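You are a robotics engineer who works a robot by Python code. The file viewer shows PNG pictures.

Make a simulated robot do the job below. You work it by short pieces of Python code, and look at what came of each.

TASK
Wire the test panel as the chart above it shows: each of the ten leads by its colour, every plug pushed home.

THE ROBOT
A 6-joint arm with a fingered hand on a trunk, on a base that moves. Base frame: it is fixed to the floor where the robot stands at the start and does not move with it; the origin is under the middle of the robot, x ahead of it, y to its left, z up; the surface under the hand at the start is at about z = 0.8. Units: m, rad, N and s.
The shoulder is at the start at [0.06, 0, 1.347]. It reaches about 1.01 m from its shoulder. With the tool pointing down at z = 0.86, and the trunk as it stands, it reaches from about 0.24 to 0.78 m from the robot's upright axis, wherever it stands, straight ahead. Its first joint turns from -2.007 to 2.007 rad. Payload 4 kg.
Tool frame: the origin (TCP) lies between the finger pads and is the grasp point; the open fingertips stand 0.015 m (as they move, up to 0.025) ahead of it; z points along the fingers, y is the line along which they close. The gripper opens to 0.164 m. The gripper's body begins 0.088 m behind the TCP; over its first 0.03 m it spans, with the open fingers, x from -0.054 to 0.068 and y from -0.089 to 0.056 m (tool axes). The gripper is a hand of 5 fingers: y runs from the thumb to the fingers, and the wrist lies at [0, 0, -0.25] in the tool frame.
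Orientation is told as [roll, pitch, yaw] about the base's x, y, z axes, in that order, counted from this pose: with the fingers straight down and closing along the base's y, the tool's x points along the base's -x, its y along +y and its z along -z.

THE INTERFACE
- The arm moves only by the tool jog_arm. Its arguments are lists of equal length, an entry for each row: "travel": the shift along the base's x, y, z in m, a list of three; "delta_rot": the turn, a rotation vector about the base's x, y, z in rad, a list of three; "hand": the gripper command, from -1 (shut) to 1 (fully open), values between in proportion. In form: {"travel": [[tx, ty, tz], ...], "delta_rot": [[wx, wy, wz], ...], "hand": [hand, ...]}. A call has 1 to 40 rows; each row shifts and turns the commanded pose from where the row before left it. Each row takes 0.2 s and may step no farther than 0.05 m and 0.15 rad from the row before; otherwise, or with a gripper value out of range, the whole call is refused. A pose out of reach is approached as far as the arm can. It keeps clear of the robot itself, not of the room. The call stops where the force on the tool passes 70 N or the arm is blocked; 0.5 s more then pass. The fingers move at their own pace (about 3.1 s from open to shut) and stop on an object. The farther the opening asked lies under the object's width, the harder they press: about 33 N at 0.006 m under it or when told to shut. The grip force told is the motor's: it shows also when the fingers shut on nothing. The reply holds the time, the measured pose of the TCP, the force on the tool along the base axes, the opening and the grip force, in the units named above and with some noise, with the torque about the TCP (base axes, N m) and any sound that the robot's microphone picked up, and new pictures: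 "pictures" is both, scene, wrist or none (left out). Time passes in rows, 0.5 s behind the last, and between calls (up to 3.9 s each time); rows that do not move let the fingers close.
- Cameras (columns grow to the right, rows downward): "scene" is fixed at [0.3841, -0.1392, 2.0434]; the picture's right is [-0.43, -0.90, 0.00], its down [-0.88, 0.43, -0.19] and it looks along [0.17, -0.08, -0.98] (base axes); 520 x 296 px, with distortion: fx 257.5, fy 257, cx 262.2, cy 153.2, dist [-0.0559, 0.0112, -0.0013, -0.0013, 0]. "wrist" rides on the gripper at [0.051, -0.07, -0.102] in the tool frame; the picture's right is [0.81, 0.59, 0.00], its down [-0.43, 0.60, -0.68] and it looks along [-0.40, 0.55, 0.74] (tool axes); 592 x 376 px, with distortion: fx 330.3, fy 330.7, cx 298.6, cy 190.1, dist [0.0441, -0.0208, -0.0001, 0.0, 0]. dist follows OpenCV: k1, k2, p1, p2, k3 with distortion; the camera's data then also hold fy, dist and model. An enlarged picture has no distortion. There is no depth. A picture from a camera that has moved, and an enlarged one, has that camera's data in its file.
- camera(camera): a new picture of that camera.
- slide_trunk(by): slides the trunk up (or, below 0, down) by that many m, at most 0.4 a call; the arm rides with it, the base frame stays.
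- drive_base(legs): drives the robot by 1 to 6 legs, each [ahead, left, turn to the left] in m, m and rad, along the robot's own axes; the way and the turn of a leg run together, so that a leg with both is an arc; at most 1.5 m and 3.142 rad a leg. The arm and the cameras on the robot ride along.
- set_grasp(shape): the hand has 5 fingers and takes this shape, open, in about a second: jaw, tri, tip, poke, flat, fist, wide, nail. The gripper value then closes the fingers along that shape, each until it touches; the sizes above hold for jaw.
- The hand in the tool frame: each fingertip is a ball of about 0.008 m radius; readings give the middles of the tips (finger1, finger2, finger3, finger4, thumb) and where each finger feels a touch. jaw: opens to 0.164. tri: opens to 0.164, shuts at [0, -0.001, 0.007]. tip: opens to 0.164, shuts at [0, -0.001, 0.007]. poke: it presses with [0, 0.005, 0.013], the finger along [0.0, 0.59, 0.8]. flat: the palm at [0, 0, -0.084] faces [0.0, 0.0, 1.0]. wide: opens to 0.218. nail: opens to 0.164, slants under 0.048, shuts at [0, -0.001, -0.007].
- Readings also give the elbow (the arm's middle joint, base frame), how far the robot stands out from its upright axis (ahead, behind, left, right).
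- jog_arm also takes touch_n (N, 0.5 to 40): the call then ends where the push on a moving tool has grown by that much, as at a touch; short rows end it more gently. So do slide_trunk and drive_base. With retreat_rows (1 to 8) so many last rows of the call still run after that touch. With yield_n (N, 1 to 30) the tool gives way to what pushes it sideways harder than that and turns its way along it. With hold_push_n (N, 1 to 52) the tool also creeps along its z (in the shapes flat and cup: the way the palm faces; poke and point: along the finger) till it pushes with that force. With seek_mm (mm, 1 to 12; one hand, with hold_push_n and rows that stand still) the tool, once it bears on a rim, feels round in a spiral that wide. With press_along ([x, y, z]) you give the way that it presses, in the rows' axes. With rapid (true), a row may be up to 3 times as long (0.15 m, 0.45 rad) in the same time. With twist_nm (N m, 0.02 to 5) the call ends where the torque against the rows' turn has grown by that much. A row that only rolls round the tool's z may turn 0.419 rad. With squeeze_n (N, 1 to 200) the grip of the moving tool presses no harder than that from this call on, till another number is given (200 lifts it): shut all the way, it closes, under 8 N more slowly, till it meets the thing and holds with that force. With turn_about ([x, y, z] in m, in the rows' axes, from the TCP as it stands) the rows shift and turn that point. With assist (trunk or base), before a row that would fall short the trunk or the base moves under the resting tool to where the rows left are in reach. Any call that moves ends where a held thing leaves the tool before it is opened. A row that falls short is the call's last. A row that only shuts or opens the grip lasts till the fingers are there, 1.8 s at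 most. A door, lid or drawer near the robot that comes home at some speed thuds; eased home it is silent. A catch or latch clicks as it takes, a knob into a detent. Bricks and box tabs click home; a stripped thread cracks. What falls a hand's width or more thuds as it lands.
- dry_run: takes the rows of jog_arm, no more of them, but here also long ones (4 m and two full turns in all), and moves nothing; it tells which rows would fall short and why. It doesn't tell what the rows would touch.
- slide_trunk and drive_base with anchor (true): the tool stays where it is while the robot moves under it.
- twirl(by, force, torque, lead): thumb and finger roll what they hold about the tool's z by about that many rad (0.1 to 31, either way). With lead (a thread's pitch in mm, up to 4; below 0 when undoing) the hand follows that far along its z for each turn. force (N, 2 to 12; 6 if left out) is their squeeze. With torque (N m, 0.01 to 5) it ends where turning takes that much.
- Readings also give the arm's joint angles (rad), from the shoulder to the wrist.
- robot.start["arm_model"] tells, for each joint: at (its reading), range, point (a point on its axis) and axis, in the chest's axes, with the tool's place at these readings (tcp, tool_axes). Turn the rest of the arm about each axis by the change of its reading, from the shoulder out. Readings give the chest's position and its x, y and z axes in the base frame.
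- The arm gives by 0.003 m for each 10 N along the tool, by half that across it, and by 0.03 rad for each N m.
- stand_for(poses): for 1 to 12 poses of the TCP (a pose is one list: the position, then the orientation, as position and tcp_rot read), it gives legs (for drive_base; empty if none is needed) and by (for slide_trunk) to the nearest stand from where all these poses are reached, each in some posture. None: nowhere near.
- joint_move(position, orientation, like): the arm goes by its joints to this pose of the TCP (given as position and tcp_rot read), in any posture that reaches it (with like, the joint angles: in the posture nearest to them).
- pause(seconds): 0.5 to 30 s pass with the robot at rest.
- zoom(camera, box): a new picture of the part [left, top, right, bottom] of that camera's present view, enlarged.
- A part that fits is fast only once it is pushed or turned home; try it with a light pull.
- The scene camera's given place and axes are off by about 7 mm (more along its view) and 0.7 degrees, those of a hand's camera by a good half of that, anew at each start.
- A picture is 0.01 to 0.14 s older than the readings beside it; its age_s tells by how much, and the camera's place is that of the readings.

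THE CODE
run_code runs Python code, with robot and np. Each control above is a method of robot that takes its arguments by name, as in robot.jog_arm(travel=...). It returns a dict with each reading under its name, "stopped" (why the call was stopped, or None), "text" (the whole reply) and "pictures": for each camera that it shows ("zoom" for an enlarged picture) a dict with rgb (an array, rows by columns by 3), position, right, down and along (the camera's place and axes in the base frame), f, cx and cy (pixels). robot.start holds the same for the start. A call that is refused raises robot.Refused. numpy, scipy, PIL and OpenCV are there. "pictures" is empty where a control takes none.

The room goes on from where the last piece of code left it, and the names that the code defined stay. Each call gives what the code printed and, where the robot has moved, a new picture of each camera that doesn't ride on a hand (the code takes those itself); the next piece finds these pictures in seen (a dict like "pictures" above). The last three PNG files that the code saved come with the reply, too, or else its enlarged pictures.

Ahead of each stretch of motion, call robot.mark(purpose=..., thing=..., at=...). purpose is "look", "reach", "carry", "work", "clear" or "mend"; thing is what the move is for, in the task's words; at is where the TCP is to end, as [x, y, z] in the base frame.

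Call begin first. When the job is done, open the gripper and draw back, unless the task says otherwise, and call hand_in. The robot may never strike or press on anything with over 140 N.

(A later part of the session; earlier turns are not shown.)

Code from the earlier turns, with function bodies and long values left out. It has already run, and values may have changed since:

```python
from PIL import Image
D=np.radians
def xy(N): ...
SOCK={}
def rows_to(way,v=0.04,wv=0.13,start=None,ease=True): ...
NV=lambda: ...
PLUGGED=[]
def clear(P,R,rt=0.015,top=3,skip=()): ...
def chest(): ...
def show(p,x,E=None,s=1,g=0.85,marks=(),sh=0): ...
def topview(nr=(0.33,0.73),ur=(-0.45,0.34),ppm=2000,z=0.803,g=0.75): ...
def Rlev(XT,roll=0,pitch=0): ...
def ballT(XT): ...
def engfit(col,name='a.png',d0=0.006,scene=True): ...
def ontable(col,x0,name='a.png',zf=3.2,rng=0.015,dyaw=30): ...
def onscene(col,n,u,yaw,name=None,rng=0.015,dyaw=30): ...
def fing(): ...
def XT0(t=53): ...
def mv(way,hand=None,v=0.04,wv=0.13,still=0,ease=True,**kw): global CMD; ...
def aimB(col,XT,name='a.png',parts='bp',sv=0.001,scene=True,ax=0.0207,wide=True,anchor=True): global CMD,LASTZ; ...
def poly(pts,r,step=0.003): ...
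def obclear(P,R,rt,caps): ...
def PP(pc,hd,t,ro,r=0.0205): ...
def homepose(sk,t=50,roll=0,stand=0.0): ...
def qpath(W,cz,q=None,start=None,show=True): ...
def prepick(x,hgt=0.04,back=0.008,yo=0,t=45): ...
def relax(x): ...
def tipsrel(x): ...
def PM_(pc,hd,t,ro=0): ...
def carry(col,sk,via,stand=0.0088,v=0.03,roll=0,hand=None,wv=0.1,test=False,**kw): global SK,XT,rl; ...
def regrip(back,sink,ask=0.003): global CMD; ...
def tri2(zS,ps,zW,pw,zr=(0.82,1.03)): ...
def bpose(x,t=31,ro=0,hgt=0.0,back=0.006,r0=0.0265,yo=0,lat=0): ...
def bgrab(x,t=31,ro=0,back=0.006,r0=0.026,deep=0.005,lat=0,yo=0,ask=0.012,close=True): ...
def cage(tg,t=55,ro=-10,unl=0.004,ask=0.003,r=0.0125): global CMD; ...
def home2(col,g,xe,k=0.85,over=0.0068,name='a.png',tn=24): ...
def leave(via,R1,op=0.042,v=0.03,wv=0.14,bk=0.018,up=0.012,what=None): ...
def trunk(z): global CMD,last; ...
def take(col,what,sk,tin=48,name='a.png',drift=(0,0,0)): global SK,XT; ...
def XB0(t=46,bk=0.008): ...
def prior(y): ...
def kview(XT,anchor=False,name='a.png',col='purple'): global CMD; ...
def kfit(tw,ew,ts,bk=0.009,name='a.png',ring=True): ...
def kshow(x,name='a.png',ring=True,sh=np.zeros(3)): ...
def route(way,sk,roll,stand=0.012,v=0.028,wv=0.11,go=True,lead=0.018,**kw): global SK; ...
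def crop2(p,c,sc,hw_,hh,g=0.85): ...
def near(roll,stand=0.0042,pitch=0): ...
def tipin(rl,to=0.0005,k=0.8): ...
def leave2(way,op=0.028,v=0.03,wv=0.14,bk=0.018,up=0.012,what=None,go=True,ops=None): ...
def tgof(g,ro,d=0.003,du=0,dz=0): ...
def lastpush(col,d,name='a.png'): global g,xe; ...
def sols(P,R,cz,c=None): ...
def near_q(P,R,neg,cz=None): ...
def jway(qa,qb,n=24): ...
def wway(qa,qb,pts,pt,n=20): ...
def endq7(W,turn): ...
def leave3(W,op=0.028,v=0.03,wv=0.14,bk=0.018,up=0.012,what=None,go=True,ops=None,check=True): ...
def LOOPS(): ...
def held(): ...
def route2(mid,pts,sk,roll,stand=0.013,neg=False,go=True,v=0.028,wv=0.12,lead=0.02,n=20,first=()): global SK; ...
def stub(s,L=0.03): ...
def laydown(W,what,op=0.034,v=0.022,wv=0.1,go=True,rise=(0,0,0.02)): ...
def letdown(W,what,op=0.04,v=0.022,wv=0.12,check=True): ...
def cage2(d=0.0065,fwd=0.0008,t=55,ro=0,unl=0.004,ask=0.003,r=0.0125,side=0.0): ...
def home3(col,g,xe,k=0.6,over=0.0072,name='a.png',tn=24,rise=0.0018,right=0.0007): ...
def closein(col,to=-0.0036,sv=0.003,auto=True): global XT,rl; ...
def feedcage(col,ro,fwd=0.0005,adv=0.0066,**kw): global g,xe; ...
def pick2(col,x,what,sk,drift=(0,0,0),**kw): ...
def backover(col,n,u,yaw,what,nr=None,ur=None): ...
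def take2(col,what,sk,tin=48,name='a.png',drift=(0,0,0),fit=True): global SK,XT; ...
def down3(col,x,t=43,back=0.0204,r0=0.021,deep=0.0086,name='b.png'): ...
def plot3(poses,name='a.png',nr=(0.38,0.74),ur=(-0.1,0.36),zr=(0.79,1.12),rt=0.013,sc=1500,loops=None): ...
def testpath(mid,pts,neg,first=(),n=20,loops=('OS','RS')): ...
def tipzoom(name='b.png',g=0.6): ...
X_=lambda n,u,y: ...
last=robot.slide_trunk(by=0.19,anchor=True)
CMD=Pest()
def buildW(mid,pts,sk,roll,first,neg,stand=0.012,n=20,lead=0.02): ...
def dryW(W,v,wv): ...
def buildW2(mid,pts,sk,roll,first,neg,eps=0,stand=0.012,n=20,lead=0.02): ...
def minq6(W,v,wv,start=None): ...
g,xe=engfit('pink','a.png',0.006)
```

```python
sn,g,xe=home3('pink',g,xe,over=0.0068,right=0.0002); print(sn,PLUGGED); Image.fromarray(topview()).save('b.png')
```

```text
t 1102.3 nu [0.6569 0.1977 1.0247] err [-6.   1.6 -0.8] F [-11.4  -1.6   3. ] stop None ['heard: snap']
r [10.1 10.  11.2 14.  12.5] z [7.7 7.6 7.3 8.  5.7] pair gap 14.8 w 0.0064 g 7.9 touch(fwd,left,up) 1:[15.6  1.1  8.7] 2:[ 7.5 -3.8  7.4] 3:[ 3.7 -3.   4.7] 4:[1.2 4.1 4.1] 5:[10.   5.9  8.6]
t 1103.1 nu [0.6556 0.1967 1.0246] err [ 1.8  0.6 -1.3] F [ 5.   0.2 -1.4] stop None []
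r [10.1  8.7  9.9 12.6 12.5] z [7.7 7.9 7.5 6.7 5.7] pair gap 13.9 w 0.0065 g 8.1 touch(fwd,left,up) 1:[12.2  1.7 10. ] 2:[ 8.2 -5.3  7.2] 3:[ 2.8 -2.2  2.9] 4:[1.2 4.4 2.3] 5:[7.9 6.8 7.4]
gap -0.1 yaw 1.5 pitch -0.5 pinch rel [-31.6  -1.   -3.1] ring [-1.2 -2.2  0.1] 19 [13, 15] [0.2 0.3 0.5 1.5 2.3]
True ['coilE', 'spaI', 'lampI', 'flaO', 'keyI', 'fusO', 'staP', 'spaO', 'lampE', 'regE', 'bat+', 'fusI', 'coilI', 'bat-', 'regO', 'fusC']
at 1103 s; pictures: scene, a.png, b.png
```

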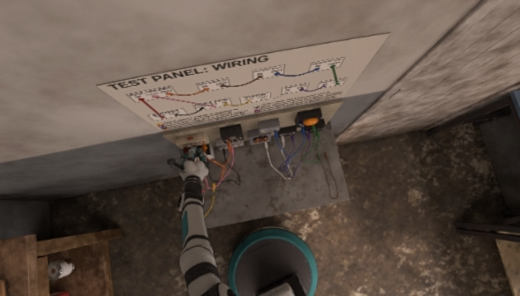

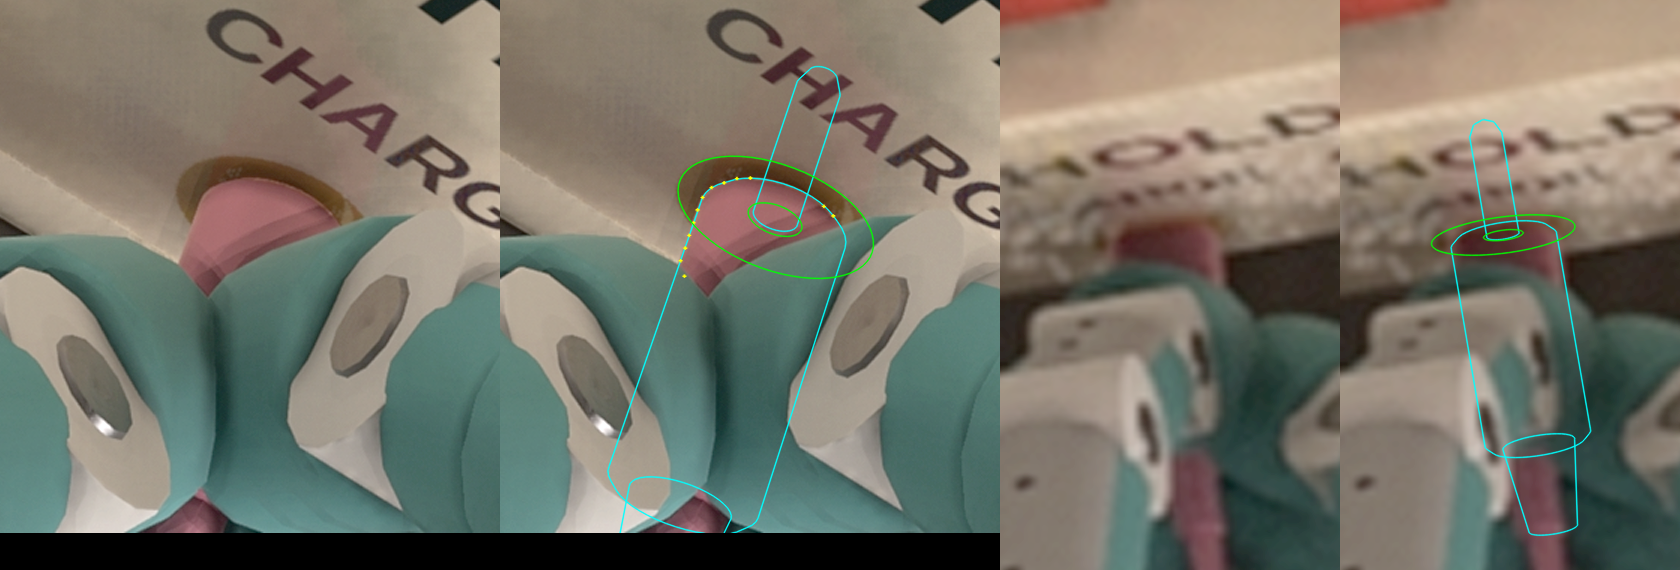

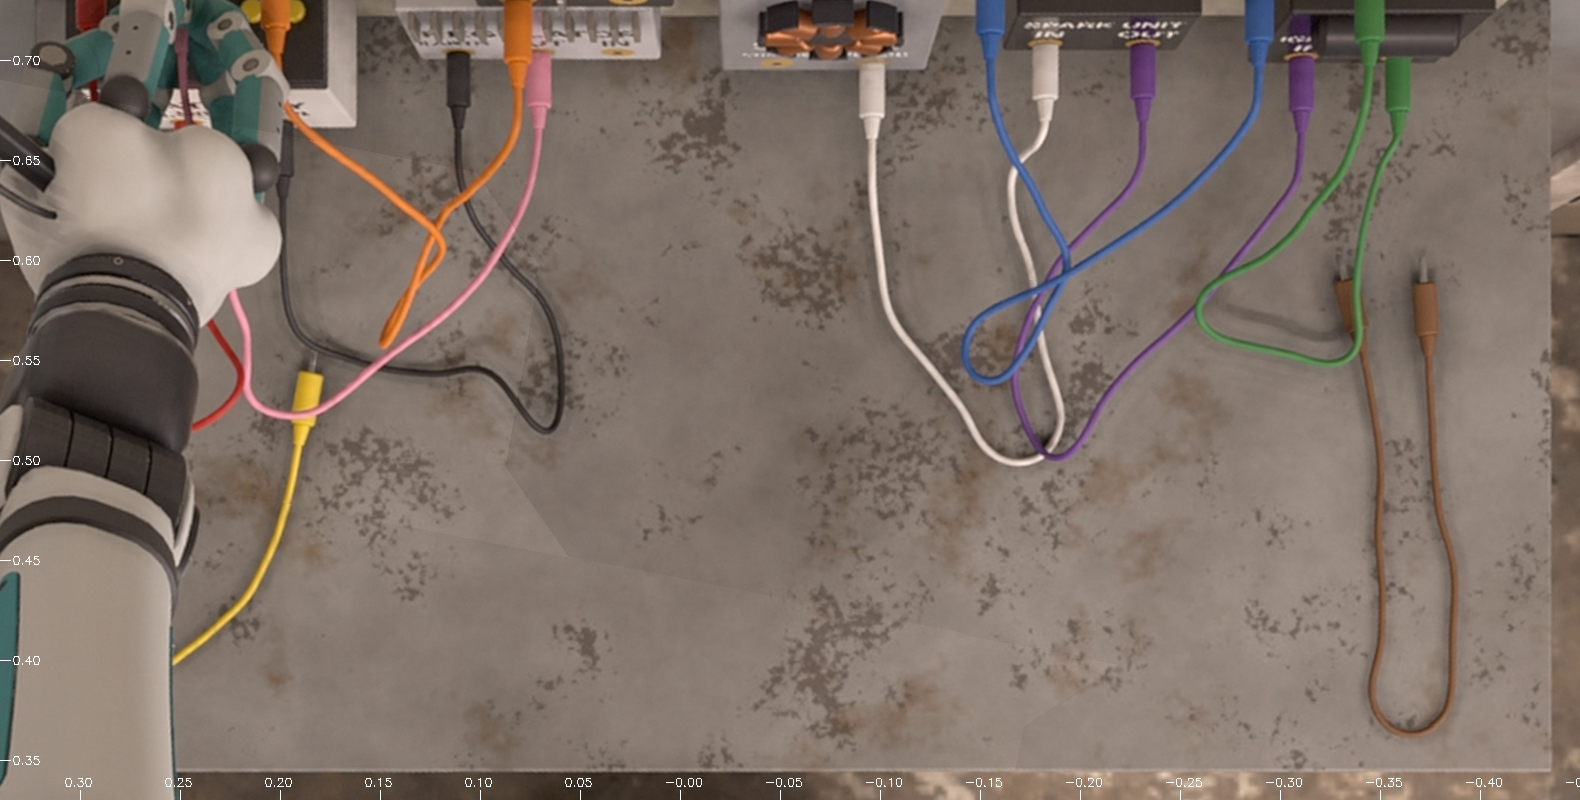

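```python
PL0=list(PLUGGED)
for extra,sk,rolls in ((['staC'],'regI',(15,25,35,45)),([],'regI',(25,35,45)),(['regI'],'staC',(-20,-10,0)),([],'staC',(-30,-20,-10,0))):
    PLUGGED[:]=PL0+extra
    for ro in rolls: print(extra,sk,ro,clear(*homepose(sk,45,ro,0.004),0.0125,2),clear(*homepose(sk,55,ro),0.0175,2),np.round(sols(*homepose(sk,45,ro),chest()[2])[0][4:],2))
PLUGGED[:]=PL0
xy2,_=onscene('yellow',.532,.186,-10,'a.png',rng=0.004,dyaw=10)
p=robot.camera(camera='wrist')['pictures']['wrist']; Image.fromarray(show(p,xy2,None,2.5,0.7)).save('b.png')
```

```text
['staC'] regI 15 [(-1.1, 'plug_keyI', 'cam'), (0.9, 'fins', 'f1.1')] [(-0.6, 'fins', 'f1.1'), (7.3, 'reg', 'f1.0')] [ 2.57  0.46 -0.6 ]
['staC'] regI 25 [(2.0, 'fins', 'f1.1'), (9.8, 'reg', 'f1.1')] [(0.8, 'fins', 'f1.1'), (7.3, 'reg', 'f1.0')] [ 2.32  0.57 -0.3 ]
['staC'] regI 35 [(7.1, 'fins', 'f1.1'), (10.1, 'reg', 'f1.1')] [(6.1, 'fins', 'f1.1'), (7.3, 'reg', 'f1.0')] [ 2.16  0.7  -0.08]
['staC'] regI 45 [(5.9, 'plug_staC', 'f2.2'), (11.0, 'reg', 'f1.0')] [(5.1, 'plug_staC', 'f2.1'), (7.3, 'reg', 'f1.0')] [2.05 0.83 0.08]
[] regI 25 [(2.0, 'fins', 'f1.1'), (9.8, 'reg', 'f1.1')] [(0.8, 'fins', 'f1.1'), (7.3, 'reg', 'f1.0')] [ 2.32  0.57 -0.3 ]
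[] regI 35 [(7.1, 'fins', 'f1.1'), (10.1, 'reg', 'f1.1')] [(6.1, 'fins', 'f1.1'), (7.3, 'reg', 'f1.0')] [ 2.16  0.7  -0.08]
[] regI 45 [(11.0, 'reg', 'f1.0'), (12.5, 'coils', 'f1.2')] [(7.3, 'reg', 'f1.0'), (10.8, 'plug_regO', 'f4.0')] [2.05 0.83 0.08]
['regI'] staC -20 [(9.5, 'coils', 'f1.1'), (9.8, 'sta', 'f1.1')] [(7.3, 'sta', 'f1.0'), (9.9, 'coils', 'f1.1')] [-2.62  0.51 -1.97]
['regI'] staC -10 [(3.6, 'coils', 'f1.1'), (9.8, 'sta', 'f1.1')] [(4.6, 'coils', 'f1.1'), (7.3, 'sta', 'f1.0')] [-2.96  0.42 -1.6 ]
['regI'] staC 0 [(2.7, 'coils', 'f1.1'), (9.8, 'sta', 'f1.1')] [(3.7, 'coils', 'f1.1'), (7.3, 'sta', 'f1.0')] [ 2.9   0.4  -1.13]
[] staC -30 [(9.8, 'sta', 'f1.1'), (17.8, 'coils', 'f1.1')] [(7.3, 'sta', 'f1.0'), (16.6, 'plug_staP', 'f3.0')] [-2.4   0.62 -2.24]
[] staC -20 [(9.5, 'coils', 'f1.1'), (9.8, 'sta', 'f1.1')] [(7.3, 'sta', 'f1.0'), (9.9, 'coils', 'f1.1')] [-2.62  0.51 -1.97]
[] staC -10 [(3.6, 'coils', 'f1.1'), (9.8, 'sta', 'f1.1')] [(4.6, 'coils', 'f1.1'), (7.3, 'sta', 'f1.0')] [-2.96  0.42 -1.6 ]
[] staC 0 [(2.7, 'coils', 'f1.1'), (9.8, 'sta', 'f1.1')] [(3.7, 'coils', 'f1.1'), (7.3, 'sta', 'f1.0')] [ 2.9   0.4  -1.13]
yellow nu [0.5315 0.1863 0.8066] yaw -11.3 [72] 1.07 [0.2 0.1 0.4 0.6 1.7]
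at 1103 s; pictures: a.png, b.png
```

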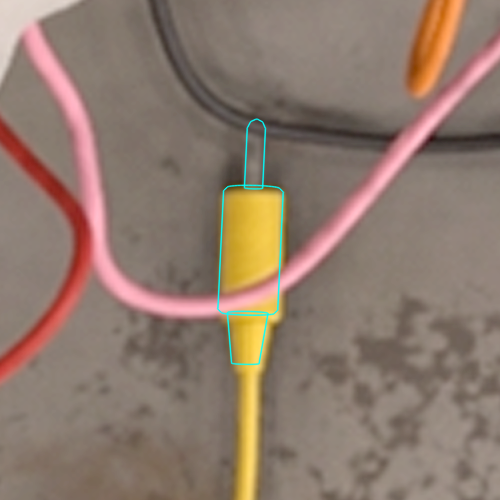

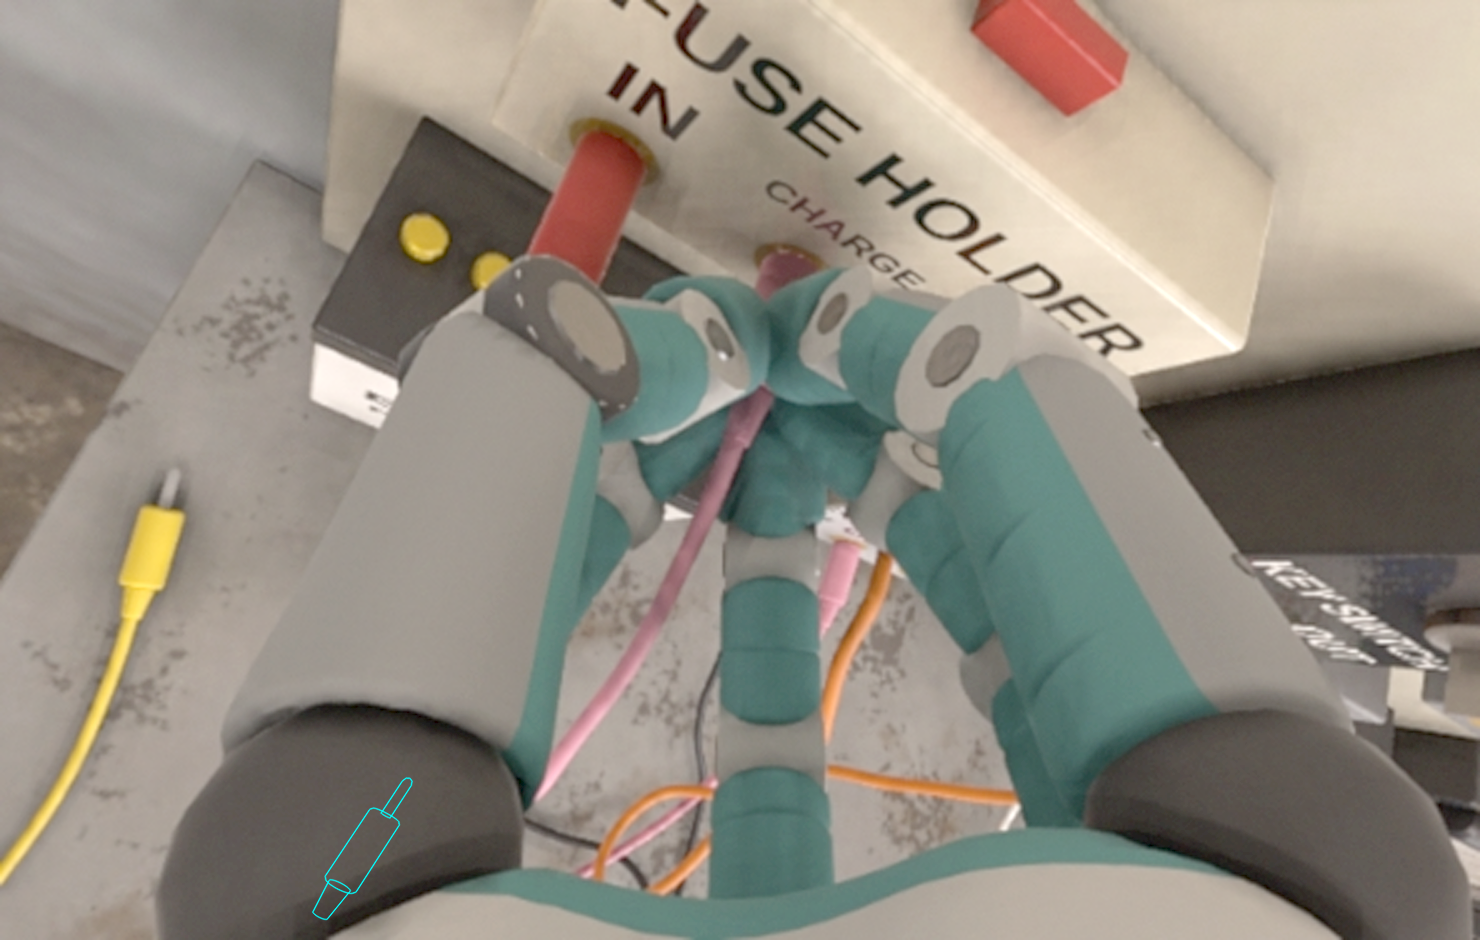

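```python
def unp(n,u,z): f_=(2.043-z)/1.24; return (0.407+(n-0.407)*f_,-0.039+(u+0.039)*f_,z)
PS=poly([xy(p) for p in [(.652,.2,1.016),(.61,.2,1.005),unp(.585,.222,.965),unp(.54,.216,.915),unp(.522,.19,.885),unp(.553,.148,.86),unp(.60,.095,.85),(.654,.066,.858)]],0.002)
RS=poly([xy(p) for p in [(.652,.245,1.016),(.615,.24,1.0),unp(.60,.252,.95),unp(.545,.22,.895),unp(.515,.248,.865),unp(.535,.257,.845),unp(.58,.25,.838),(.624,.238,.844)]],0.002)
KS=poly([xy(p) for p in [(.624,.1915,.844),unp(.575,.197,.835),unp(.552,.175,.82),unp(.545,.13,.815),unp(.545,.10,.82),unp(.515,.066,.805),unp(.56,.06,.81),unp(.61,.10,.84),(.654,.104,.858)]],0.002)
B=prepick(xy2,0.026,0.007,0,43)
W=[PP((.585,.2,1.045),0,54,0),PP((.51,.2,1.02),-2,52,0),PP((.465,.2,.95),-6,48,0),PP((.458,.2,.875),-10,44,0),PP((.475,.197,.845),-11,43,0),B]
leave3(W,op=0.028,what='yellow plug',go=False); qpath(W,chest()[2]); plot3([B,prepick(xy2,0,0,0,43)],loops=('OS','RS','PS','KS'),rt=0.021)
```

```text
clear (15.3, 'plug_fusO', 'f2.0') [('BS', (278.9, 'f2.2')), ('OS', (19.3, 'f1.1')), ('GS', (372.9, 'f2.2')), ('KS', (134.7, 'f2.1')), ('VS', (308.1, 'f2.2')), ('RS', (58.0, 'f2.1')), ('PS', (100.0, 'f2.2'))]
    [-0.18  0.42  0.    2.12  0.88 -0.45  1.32] min|q6| 0.44
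    [-0.27  0.36  0.    2.3   0.92 -0.55  1.4 ] min|q6| 0.47
    [-0.34  0.5   0.    2.34  0.95 -0.63  1.55] min|q6| 0.56
    [-0.35  0.7   0.    2.25  0.95 -0.64  1.66] min|q6| 0.63
    [-0.32  0.8   0.    2.17  0.92 -0.63  1.68] min|q6| 0.63
    [-0.27  0.85  0.    2.08  0.91 -0.61  1.64] min|q6| 0.61
at 1103 s; pictures: a.png
```

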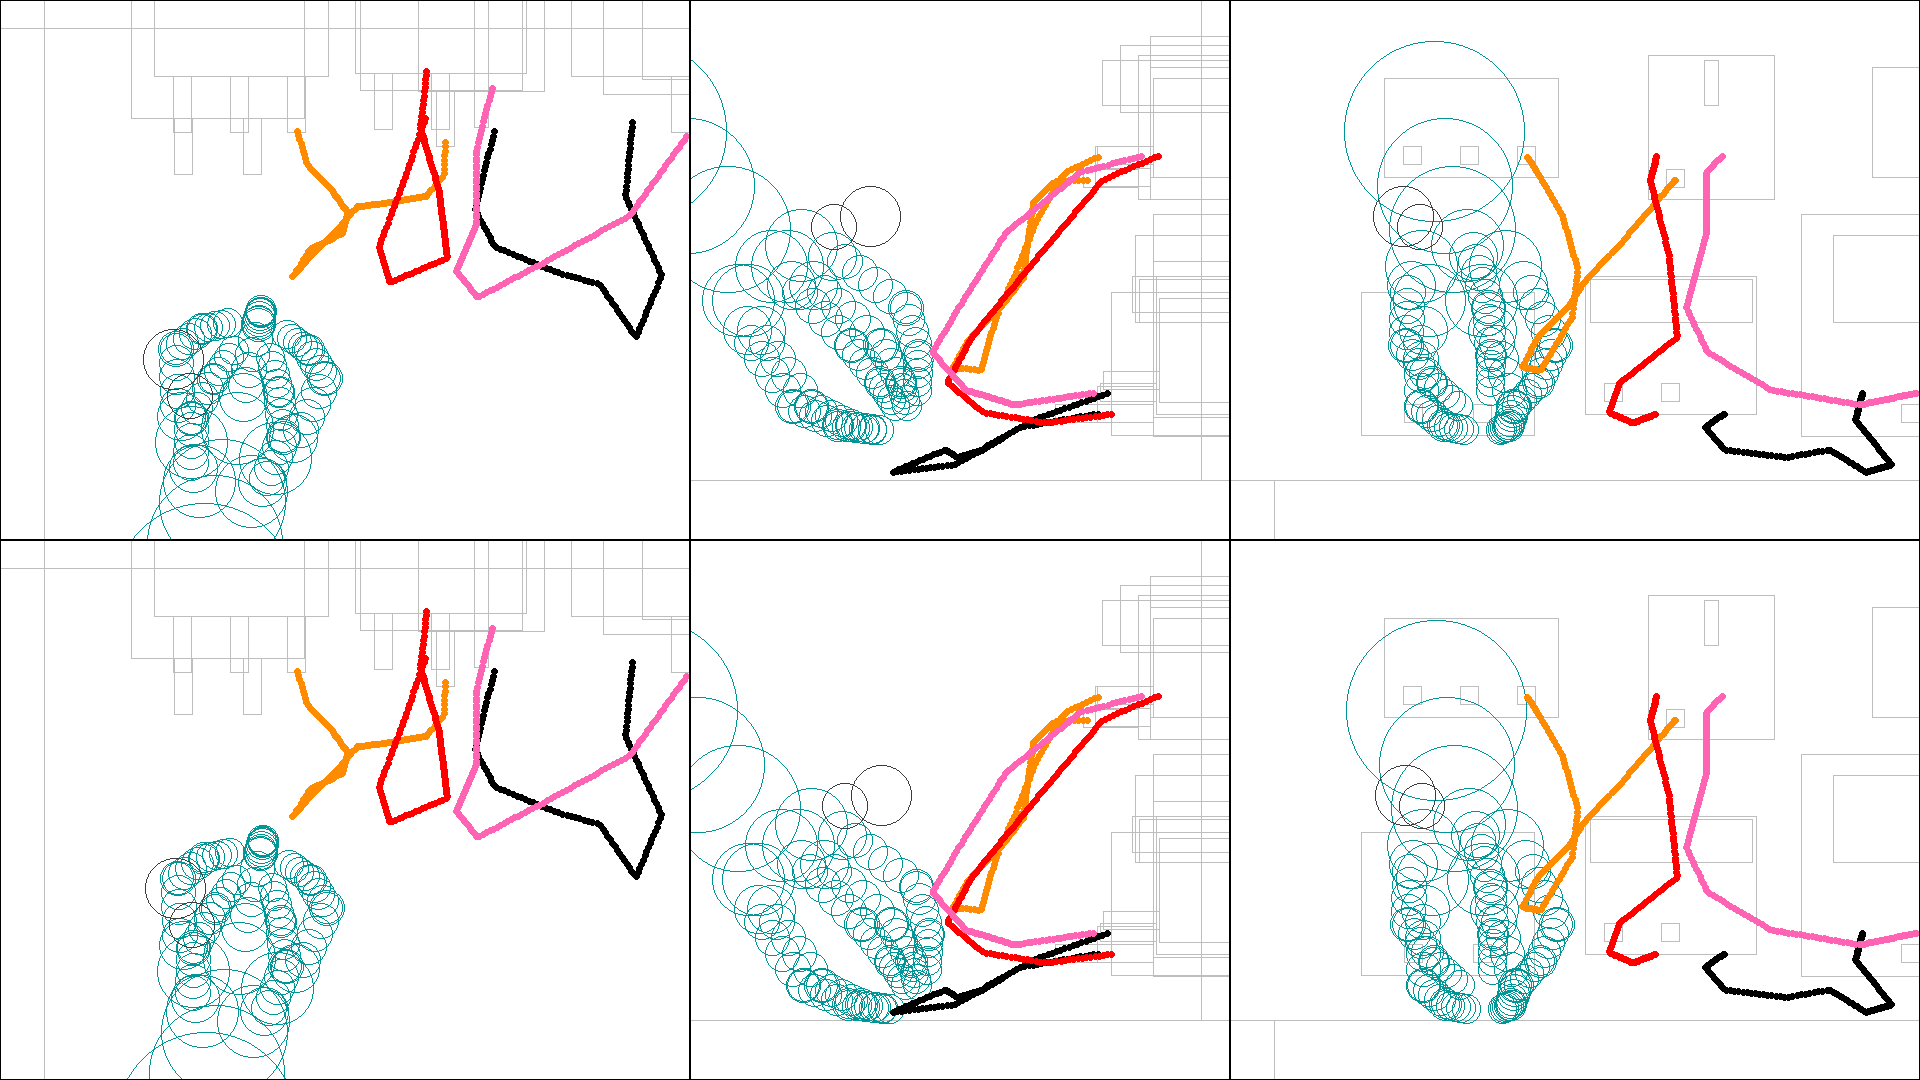

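```python
PS=poly([(.652,.2,1.016),(.61,.2,1.005),unp(.585,.222,.965),unp(.54,.216,.915),unp(.522,.19,.885),unp(.553,.148,.86),unp(.60,.095,.85),(.654,.066,.858)],0.002)
RS=poly([(.652,.245,1.016),(.615,.24,1.0),unp(.60,.252,.95),unp(.545,.22,.895),unp(.515,.248,.865),unp(.535,.257,.845),unp(.58,.25,.838),(.624,.238,.844)],0.002)
KS=poly([(.624,.1915,.844),unp(.575,.197,.835),unp(.552,.175,.82),unp(.545,.13,.815),unp(.545,.10,.82),unp(.515,.066,.805),unp(.56,.06,.81),unp(.61,.10,.84),(.654,.104,.858)],0.002)
OS=poly([(.652,.158,1.016),(.625,.15,1.0),unp(.61,.12,.93),unp(.58,.137,.89),unp(.556,.147,.872),unp(.59,.135,.895),unp(.62,.118,.935),unp(.66,.085,.99),(.642,.06,1.0)],0.002)
leave3(W,op=0.028,what='yellow plug',go=False); plot3([W[3],B],loops=('OS','RS','PS','KS'),rt=0.021)
```

```text
clear (15.3, 'plug_fusO', 'f2.0') [('BS', (278.9, 'f2.2')), ('OS', (33.2, 'f2.1')), ('GS', (372.9, 'f2.2')), ('KS', (31.9, 'f1.0')), ('VS', (308.1, 'f2.2')), ('RS', (-8.4, 'f5.1')), ('PS', (-10.1, 'f1.1'))]
at 1103 s; pictures: a.png
```

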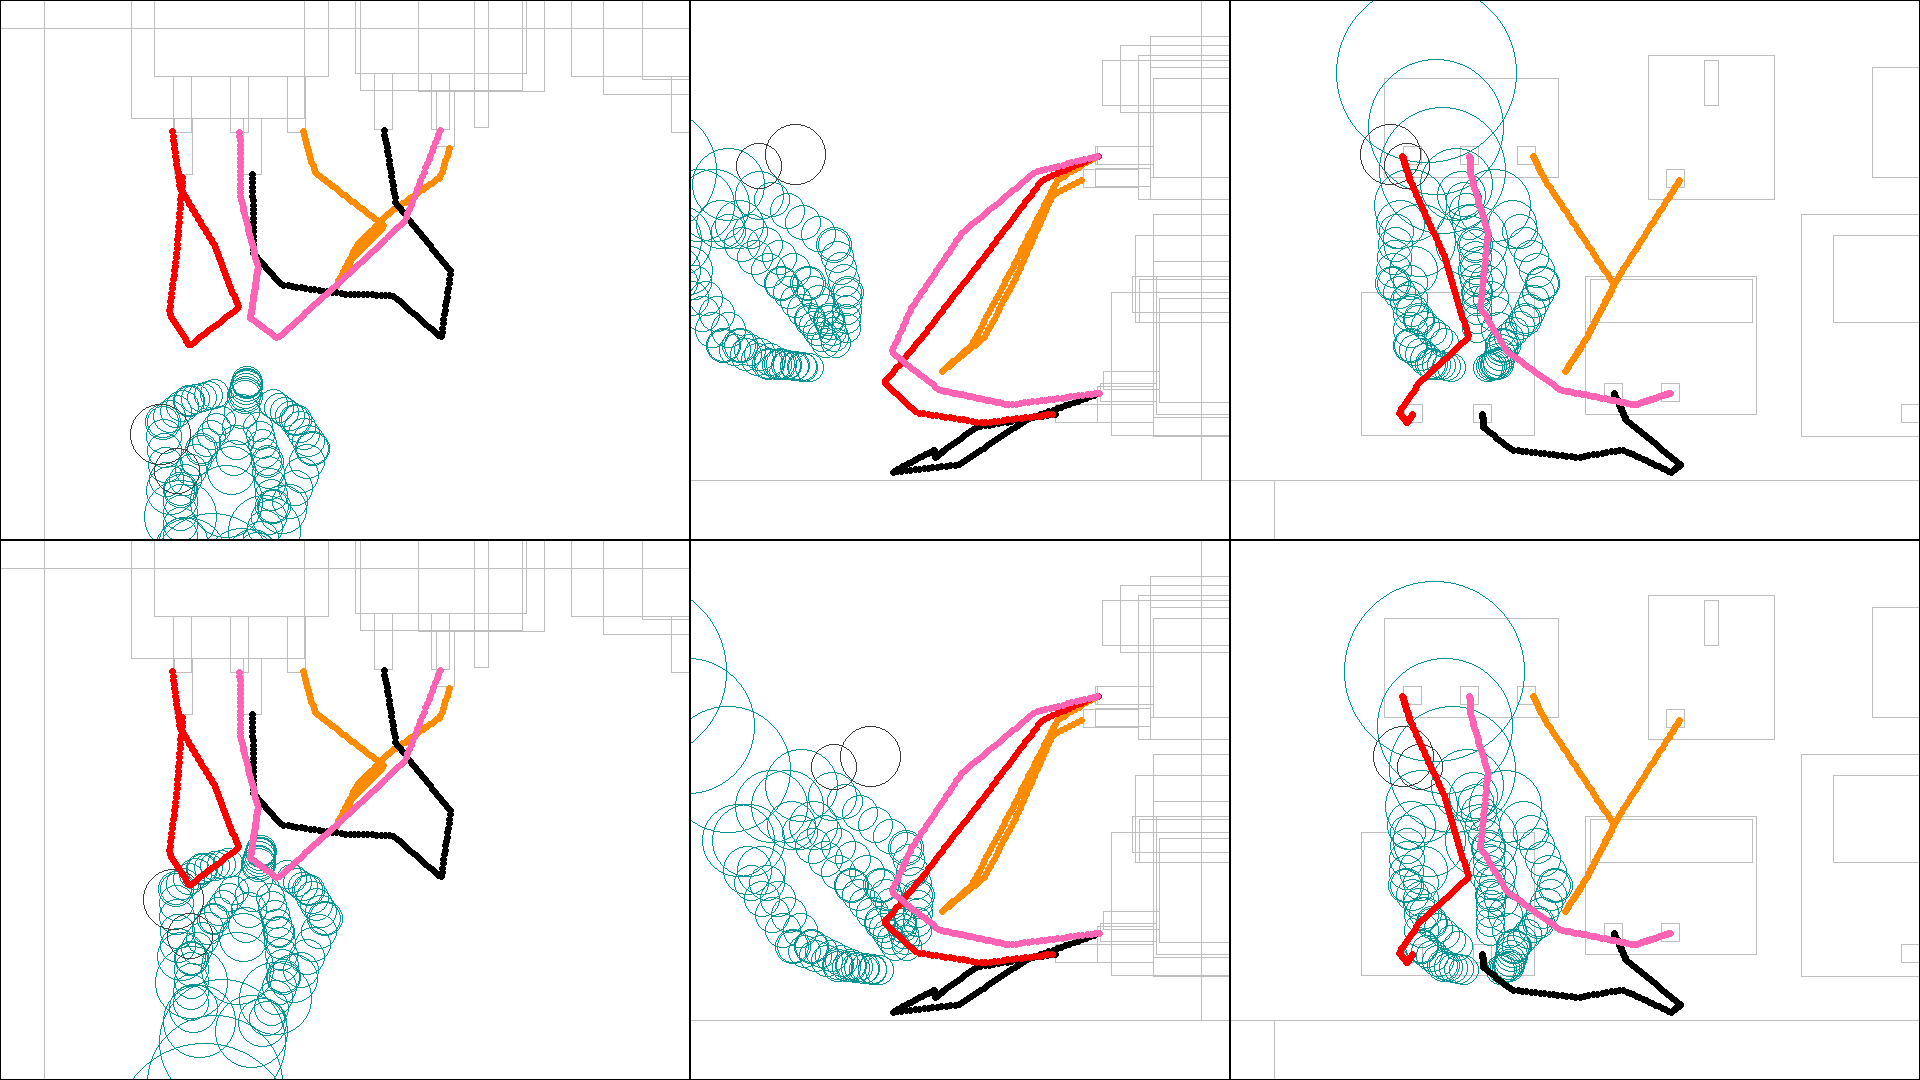

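```python
B=prepick(xy2,0.021,0.005,0,43)
W=[PP((.585,.2,1.045),0,54,0),PP((.51,.2,1.02),-2,52,0),PP((.465,.2,.95),-6,48,0),PP((.458,.2,.865),-10,44,0),PP((.474,.198,.834),-11,43,0),B]
leave3(W,op=0.028,what='yellow plug',v=0.03)
x,_=ontable('yellow',xy2,'a.png',zf=2.4,rng=0.006,dyaw=12); Image.fromarray(topview()).save('b.png')
```

```text
clear (15.3, 'plug_fusO', 'f2.0') [('BS', (277.9, 'f2.2')), ('OS', (32.4, 'f2.1')), ('GS', (372.0, 'f2.2')), ('KS', (26.9, 'f1.0')), ('VS', (306.3, 'f2.2')), ('RS', (-9.6, 'f5.1')), ('PS', (-10.7, 'f1.2'))]
t 1106.9 nu [0.5128 0.1891 0.8441] err [-1.  -0.7 -0.7] F [ 0.9 -1.  -0.9] stop None [] q [-0.271, 0.86, 0.0, 2.072, 0.904, -0.604, 1.642]
yellow nu [0.5312 0.1853 0.8066] d [-0.3 -1.   0.1] yaw -10.7 pitch -1.6 [31] 0.22 [0.1 0.2 0.4 0.6 1.6]
at 1107 s; pictures: scene, a.png, b.png
```

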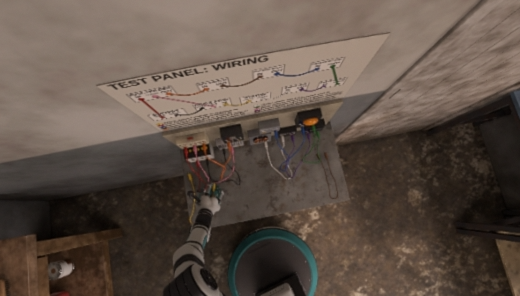

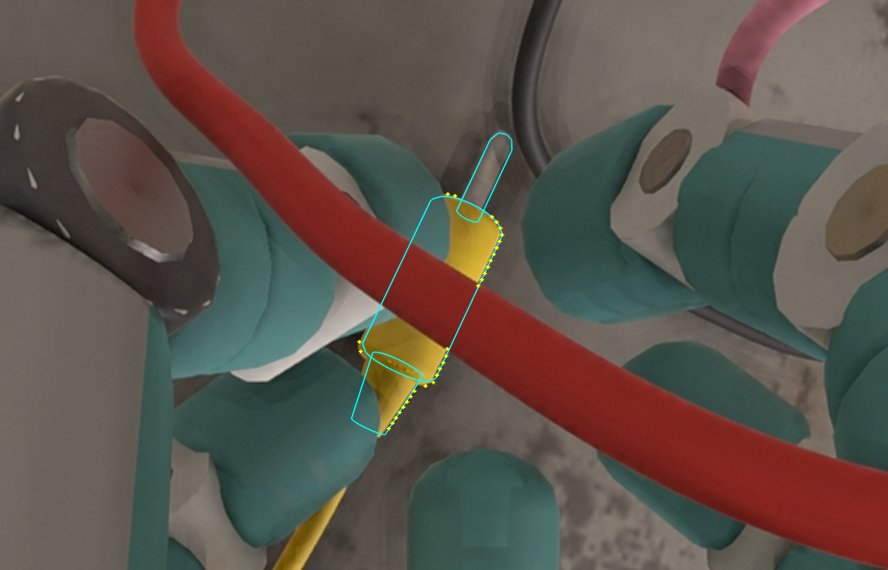

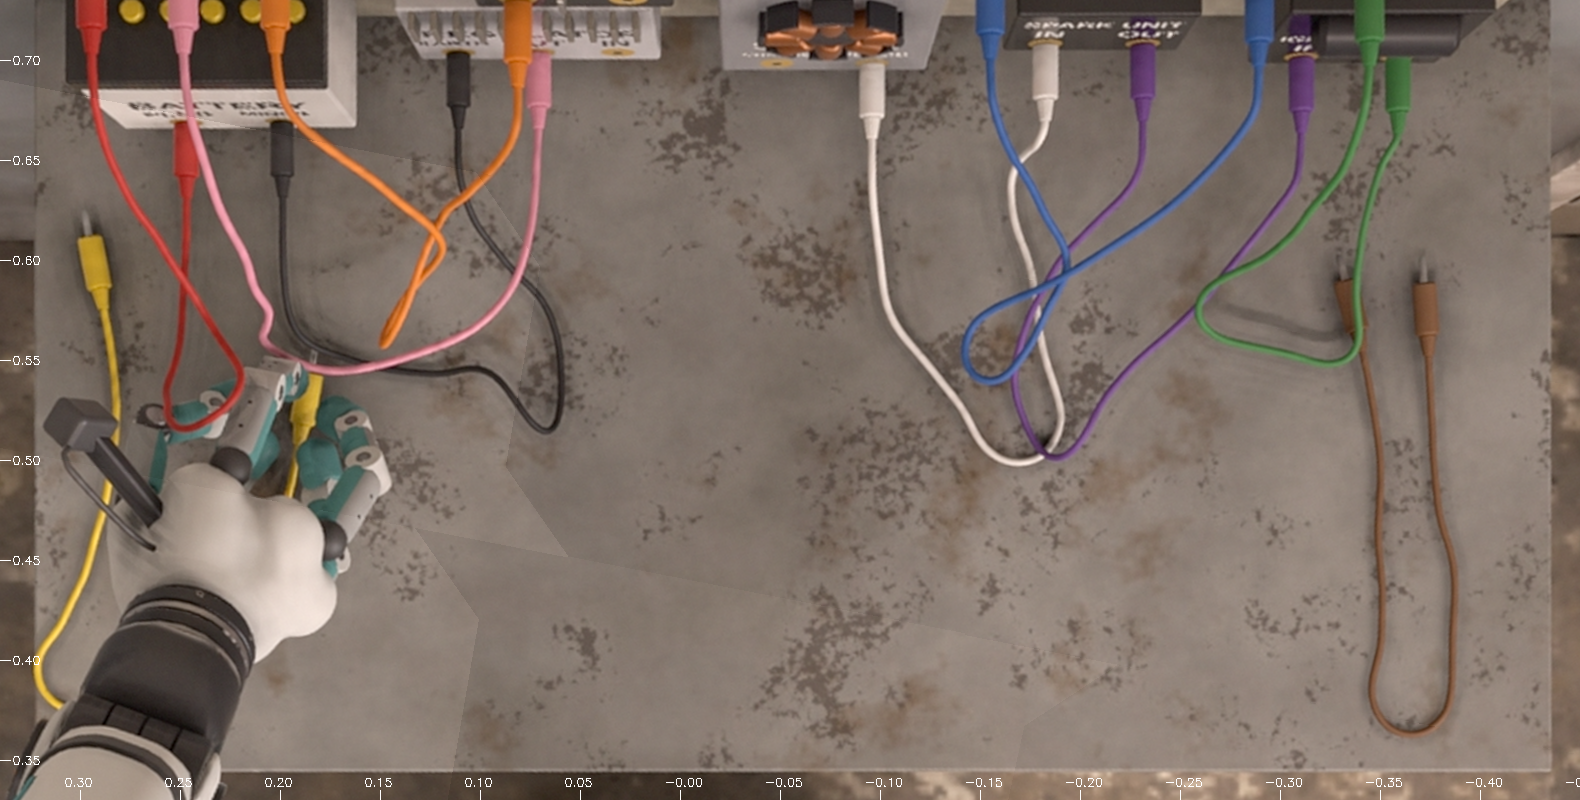

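```python
robot.mark(purpose='reach',thing='yellow plug',at=x[:3].tolist())
ok,x2=pick2('yellow',x,'yellow plug to stator charge socket','staC',drift=(-0.007,0.0,0),back=0.0201); print(ok)
```

```text
t 1109.0 nu [0.5172 0.1892 0.8205] F [-1.7  0.1 11.6] stop None []
r [21.4 20.3 17.9 17.9 21.6] z [6.5 6.1 5.3 4.2 5.2] pair gap 24.0 w 0.0262 g 0.1 touch(fwd,left,up) 3:[ -1.3 -11.8  -8.9] 4:[-1.3 11.8 -9.3]
yellow nu [0.5303 0.1867 0.8069] d [-0.9  1.4  0.2] yaw -10.5 pitch -2.8 [17] 0.65 [0.1 0.2 0.4 0.8 1.6]
rel [-19.8   0.3   1.1] Fz 11.6
1 [ 5.6  0.5 23.7] z 830.3
2 [ -5.9 -19.6  12.7] z 819.8
3 [-19.7 -11.7  -0.3] z 807.5
4 [-20.   12.2   0.7] z 808.5
5 [-5.7 20.7 13.8] z 820.9
t 1110.1 nu [0.5186 0.1882 0.8161] F [-3.2  0.6  9. ] stop None []
r [ 9.3 12.2  9.8 10.5 12.7] z [5.2 6.  4.  3.6 6.4] pair gap 16.7 w 0.0112 g 5.5 touch(fwd,left,up) 3:[ 3.2 -6.  -0. ] 4:[ 2.7  7.  -2.3]
t 1115.2 nu [0.5185 0.1879 0.8165] F [-1.9  0.6  6.3] stop None []
r [ 9.3 12.7  8.9 11.1 13. ] z [5.2 6.7 5.  4.8 7. ] pair gap 16.1 w 0.0089 g 4.9 touch(fwd,left,up) 3:[ 1.9 -6.1 -0.7] 4:[ 1.3  4.8 -2.9]
t 1116.8 nu [0.5111 0.1885 0.834 ] F [ 0.1 -0.5 -0.7] stop None []
r [ 7.  12.3  9.8  9.4 11.7] z [3.9 7.2 6.2 5.9 7.1] pair gap 14.3 w 0.0077 g 7.6 touch(fwd,left,up) 3:[ 2.5 -6.1  1. ] 4:[1.5 6.2 0.7]
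held: yaw -13.4 pitch -11.6 pinch [-19.9  -1.4   0.2] [22, 48] 0.67 [0.2 0.3 0.7 0.5 1. ] [0.2 0.8 0.1]
in-hand pitch 54.3
True
at 1117 s; pictures: scene, b.png, a.png
```

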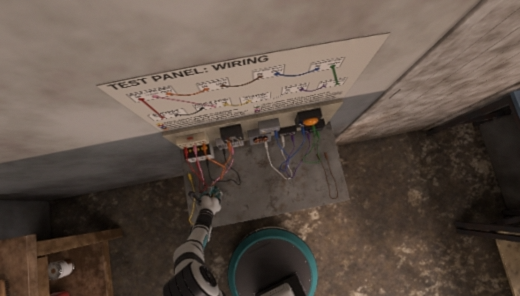

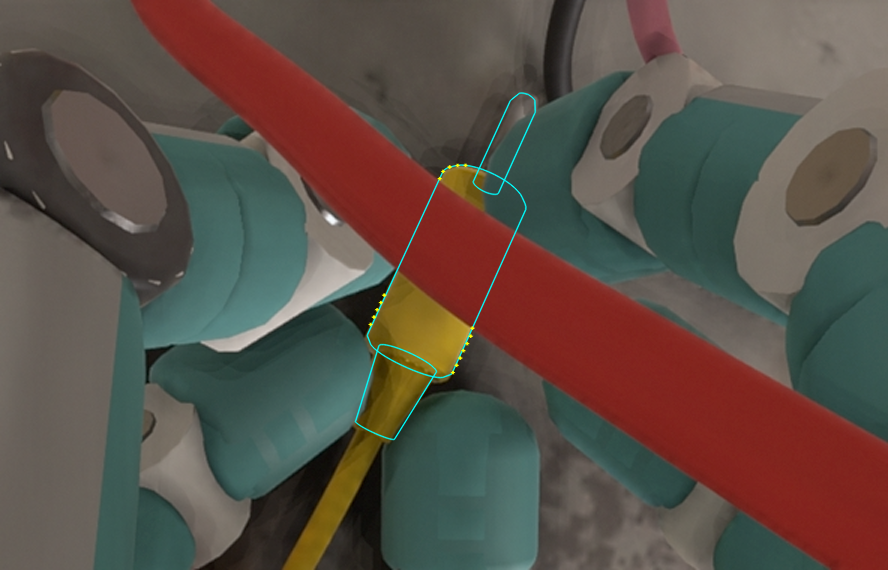

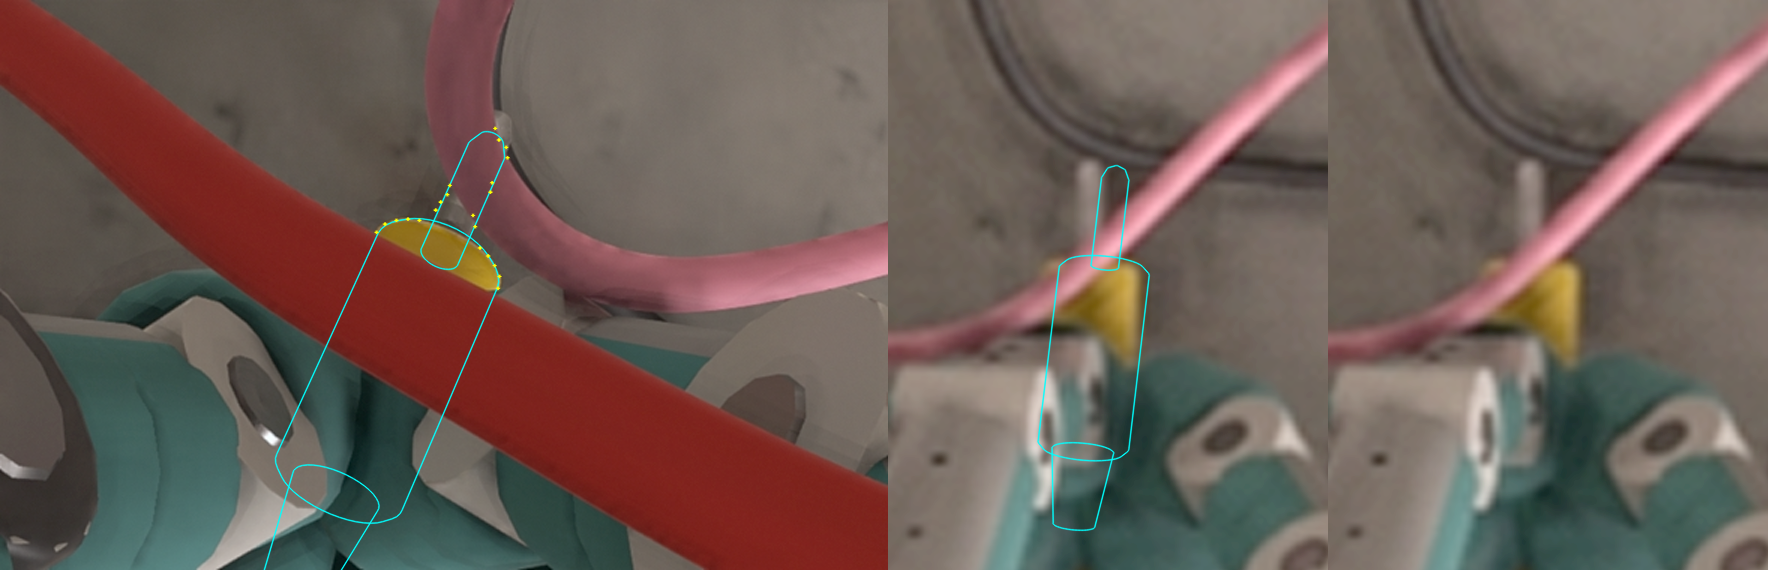

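```python
XT=XT0(46)
way=[((.478,.185,.832),-11,44,0),((.468,.13,.843),-16,45,-3),((.485,.04,.855),-18,46,-8),((.545,-.03,.853),-9,46,-15)]
for ro in (-12,-16,-20):
    Ri=Rlev(XT,D(ro)); tg=SOCK['staC']-NV()*0.012-Ri@ballT(XT); W=[PM_(*w) for w in way]+[(tg-NV()*0.02,Ri),(tg,Ri),(tg+NV()*0.02,Ri)]; ps=rows_to(W,0.01,0.1,start=CMD)[2]
    print(ro,clear(tg+NV()*0.02,Ri,0.012,2),[(k,min(obclear(P,R,0.012,S) for P,R in ps[6:])) for k,S in LOOPS().items() if k in('OS','PS','KS','BS')])
route(way,'staC',-16,go=False)
```

```text
-12 [(8.9, 'coils', 'f1.1'), (13.5, 'sta', 'f1.1')] [('BS', (59.9, 'f3.2')), ('OS', (22.5, 'cam')), ('KS', (43.9, 'f4.0')), ('PS', (24.3, 'f1.1'))]
-16 [(10.6, 'coils', 'f1.1'), (13.5, 'sta', 'f1.1')] [('BS', (60.6, 'f3.2')), ('OS', (18.7, 'cam')), ('KS', (43.9, 'f4.0')), ('PS', (24.3, 'f1.1'))]
-20 [(12.9, 'coils', 'f1.1'), (13.5, 'sta', 'f1.1')] [('BS', (61.4, 'f3.2')), ('OS', (15.5, 'cam')), ('KS', (43.9, 'f4.0')), ('PS', (24.3, 'f1.1'))]
clear (20.4, 'table', 'f4.0') blue (60.8, 'f3.2') orange (20.7, 'cam') in [(13.4, 'coils', 'f1.1'), (17.0, 'sta', 'f1.1')]
    [-0.31  0.86  0.    2.16  0.85 -0.68  1.75] min|q6| 0.64
    [-0.25  0.82  0.    2.23  0.9  -0.73  1.71] min|q6| 0.69
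    [-0.05  0.8   0.    2.26  0.81 -0.75  1.61] min|q6| 0.73
    [ 0.18  0.84  0.    2.14  0.56 -0.7   1.42] min|q6| 0.7
    [ 0.28  0.92  0.    1.95  0.32 -0.58  1.4 ] min|q6| 0.58
    [ 0.28  0.94  0.    1.89  0.34 -0.55  1.37] min|q6| 0.55
at 1117 s; pictures: none, as the robot has not moved
```

```python
ok=route(way,'staC',-16,stand=0.012,v=0.022); print(ok)
XT,rl=aimB('yellow',XT,sv=0.003); Image.fromarray(topview()).save('b.png')
```

```text
clear (20.4, 'table', 'f4.0') blue (60.8, 'f3.2') orange (20.7, 'cam') in [(13.4, 'coils', 'f1.1'), (17.0, 'sta', 'f1.1')]
t 1123.7 nu [ 0.6334 -0.0441  0.8524] err [ 1.4  1.1 -0.2] F [ 0.7 -0.2 -1. ] stop None []
r [ 7.  12.3  9.8  9.4 11.7] z [3.9 7.2 6.2 5.9 7.1] pair gap 14.3 w 0.0077 g 7.8 touch(fwd,left,up) 4:[2.2 6.6 0.1]
True
cands [(np.float64(38.8), [-0.7, 1.4]), (np.float64(38.8), [-0.6, 1.5]), (np.float64(38.8), [-0.5, 1.6]), (np.float64(38.4), [-0.9, 0.6]), (np.float64(37.8), [0.9, 2.1])]
ring [-0.7 -1.8  0.8] 96 scene [-0.3  0.4 -0.1] 0.93 | ball rel [-11.2   1.8  -3.2] yaw 2.1 pitch 4.7 pinch [-19.7   2.1   5.8] [44, 53] 0.35 [0.1 0.3 0.3 0.5 0.8] sh [ 0.  -0.2  0. ]
at 1128 s; pictures: scene, a.png, b.png
```

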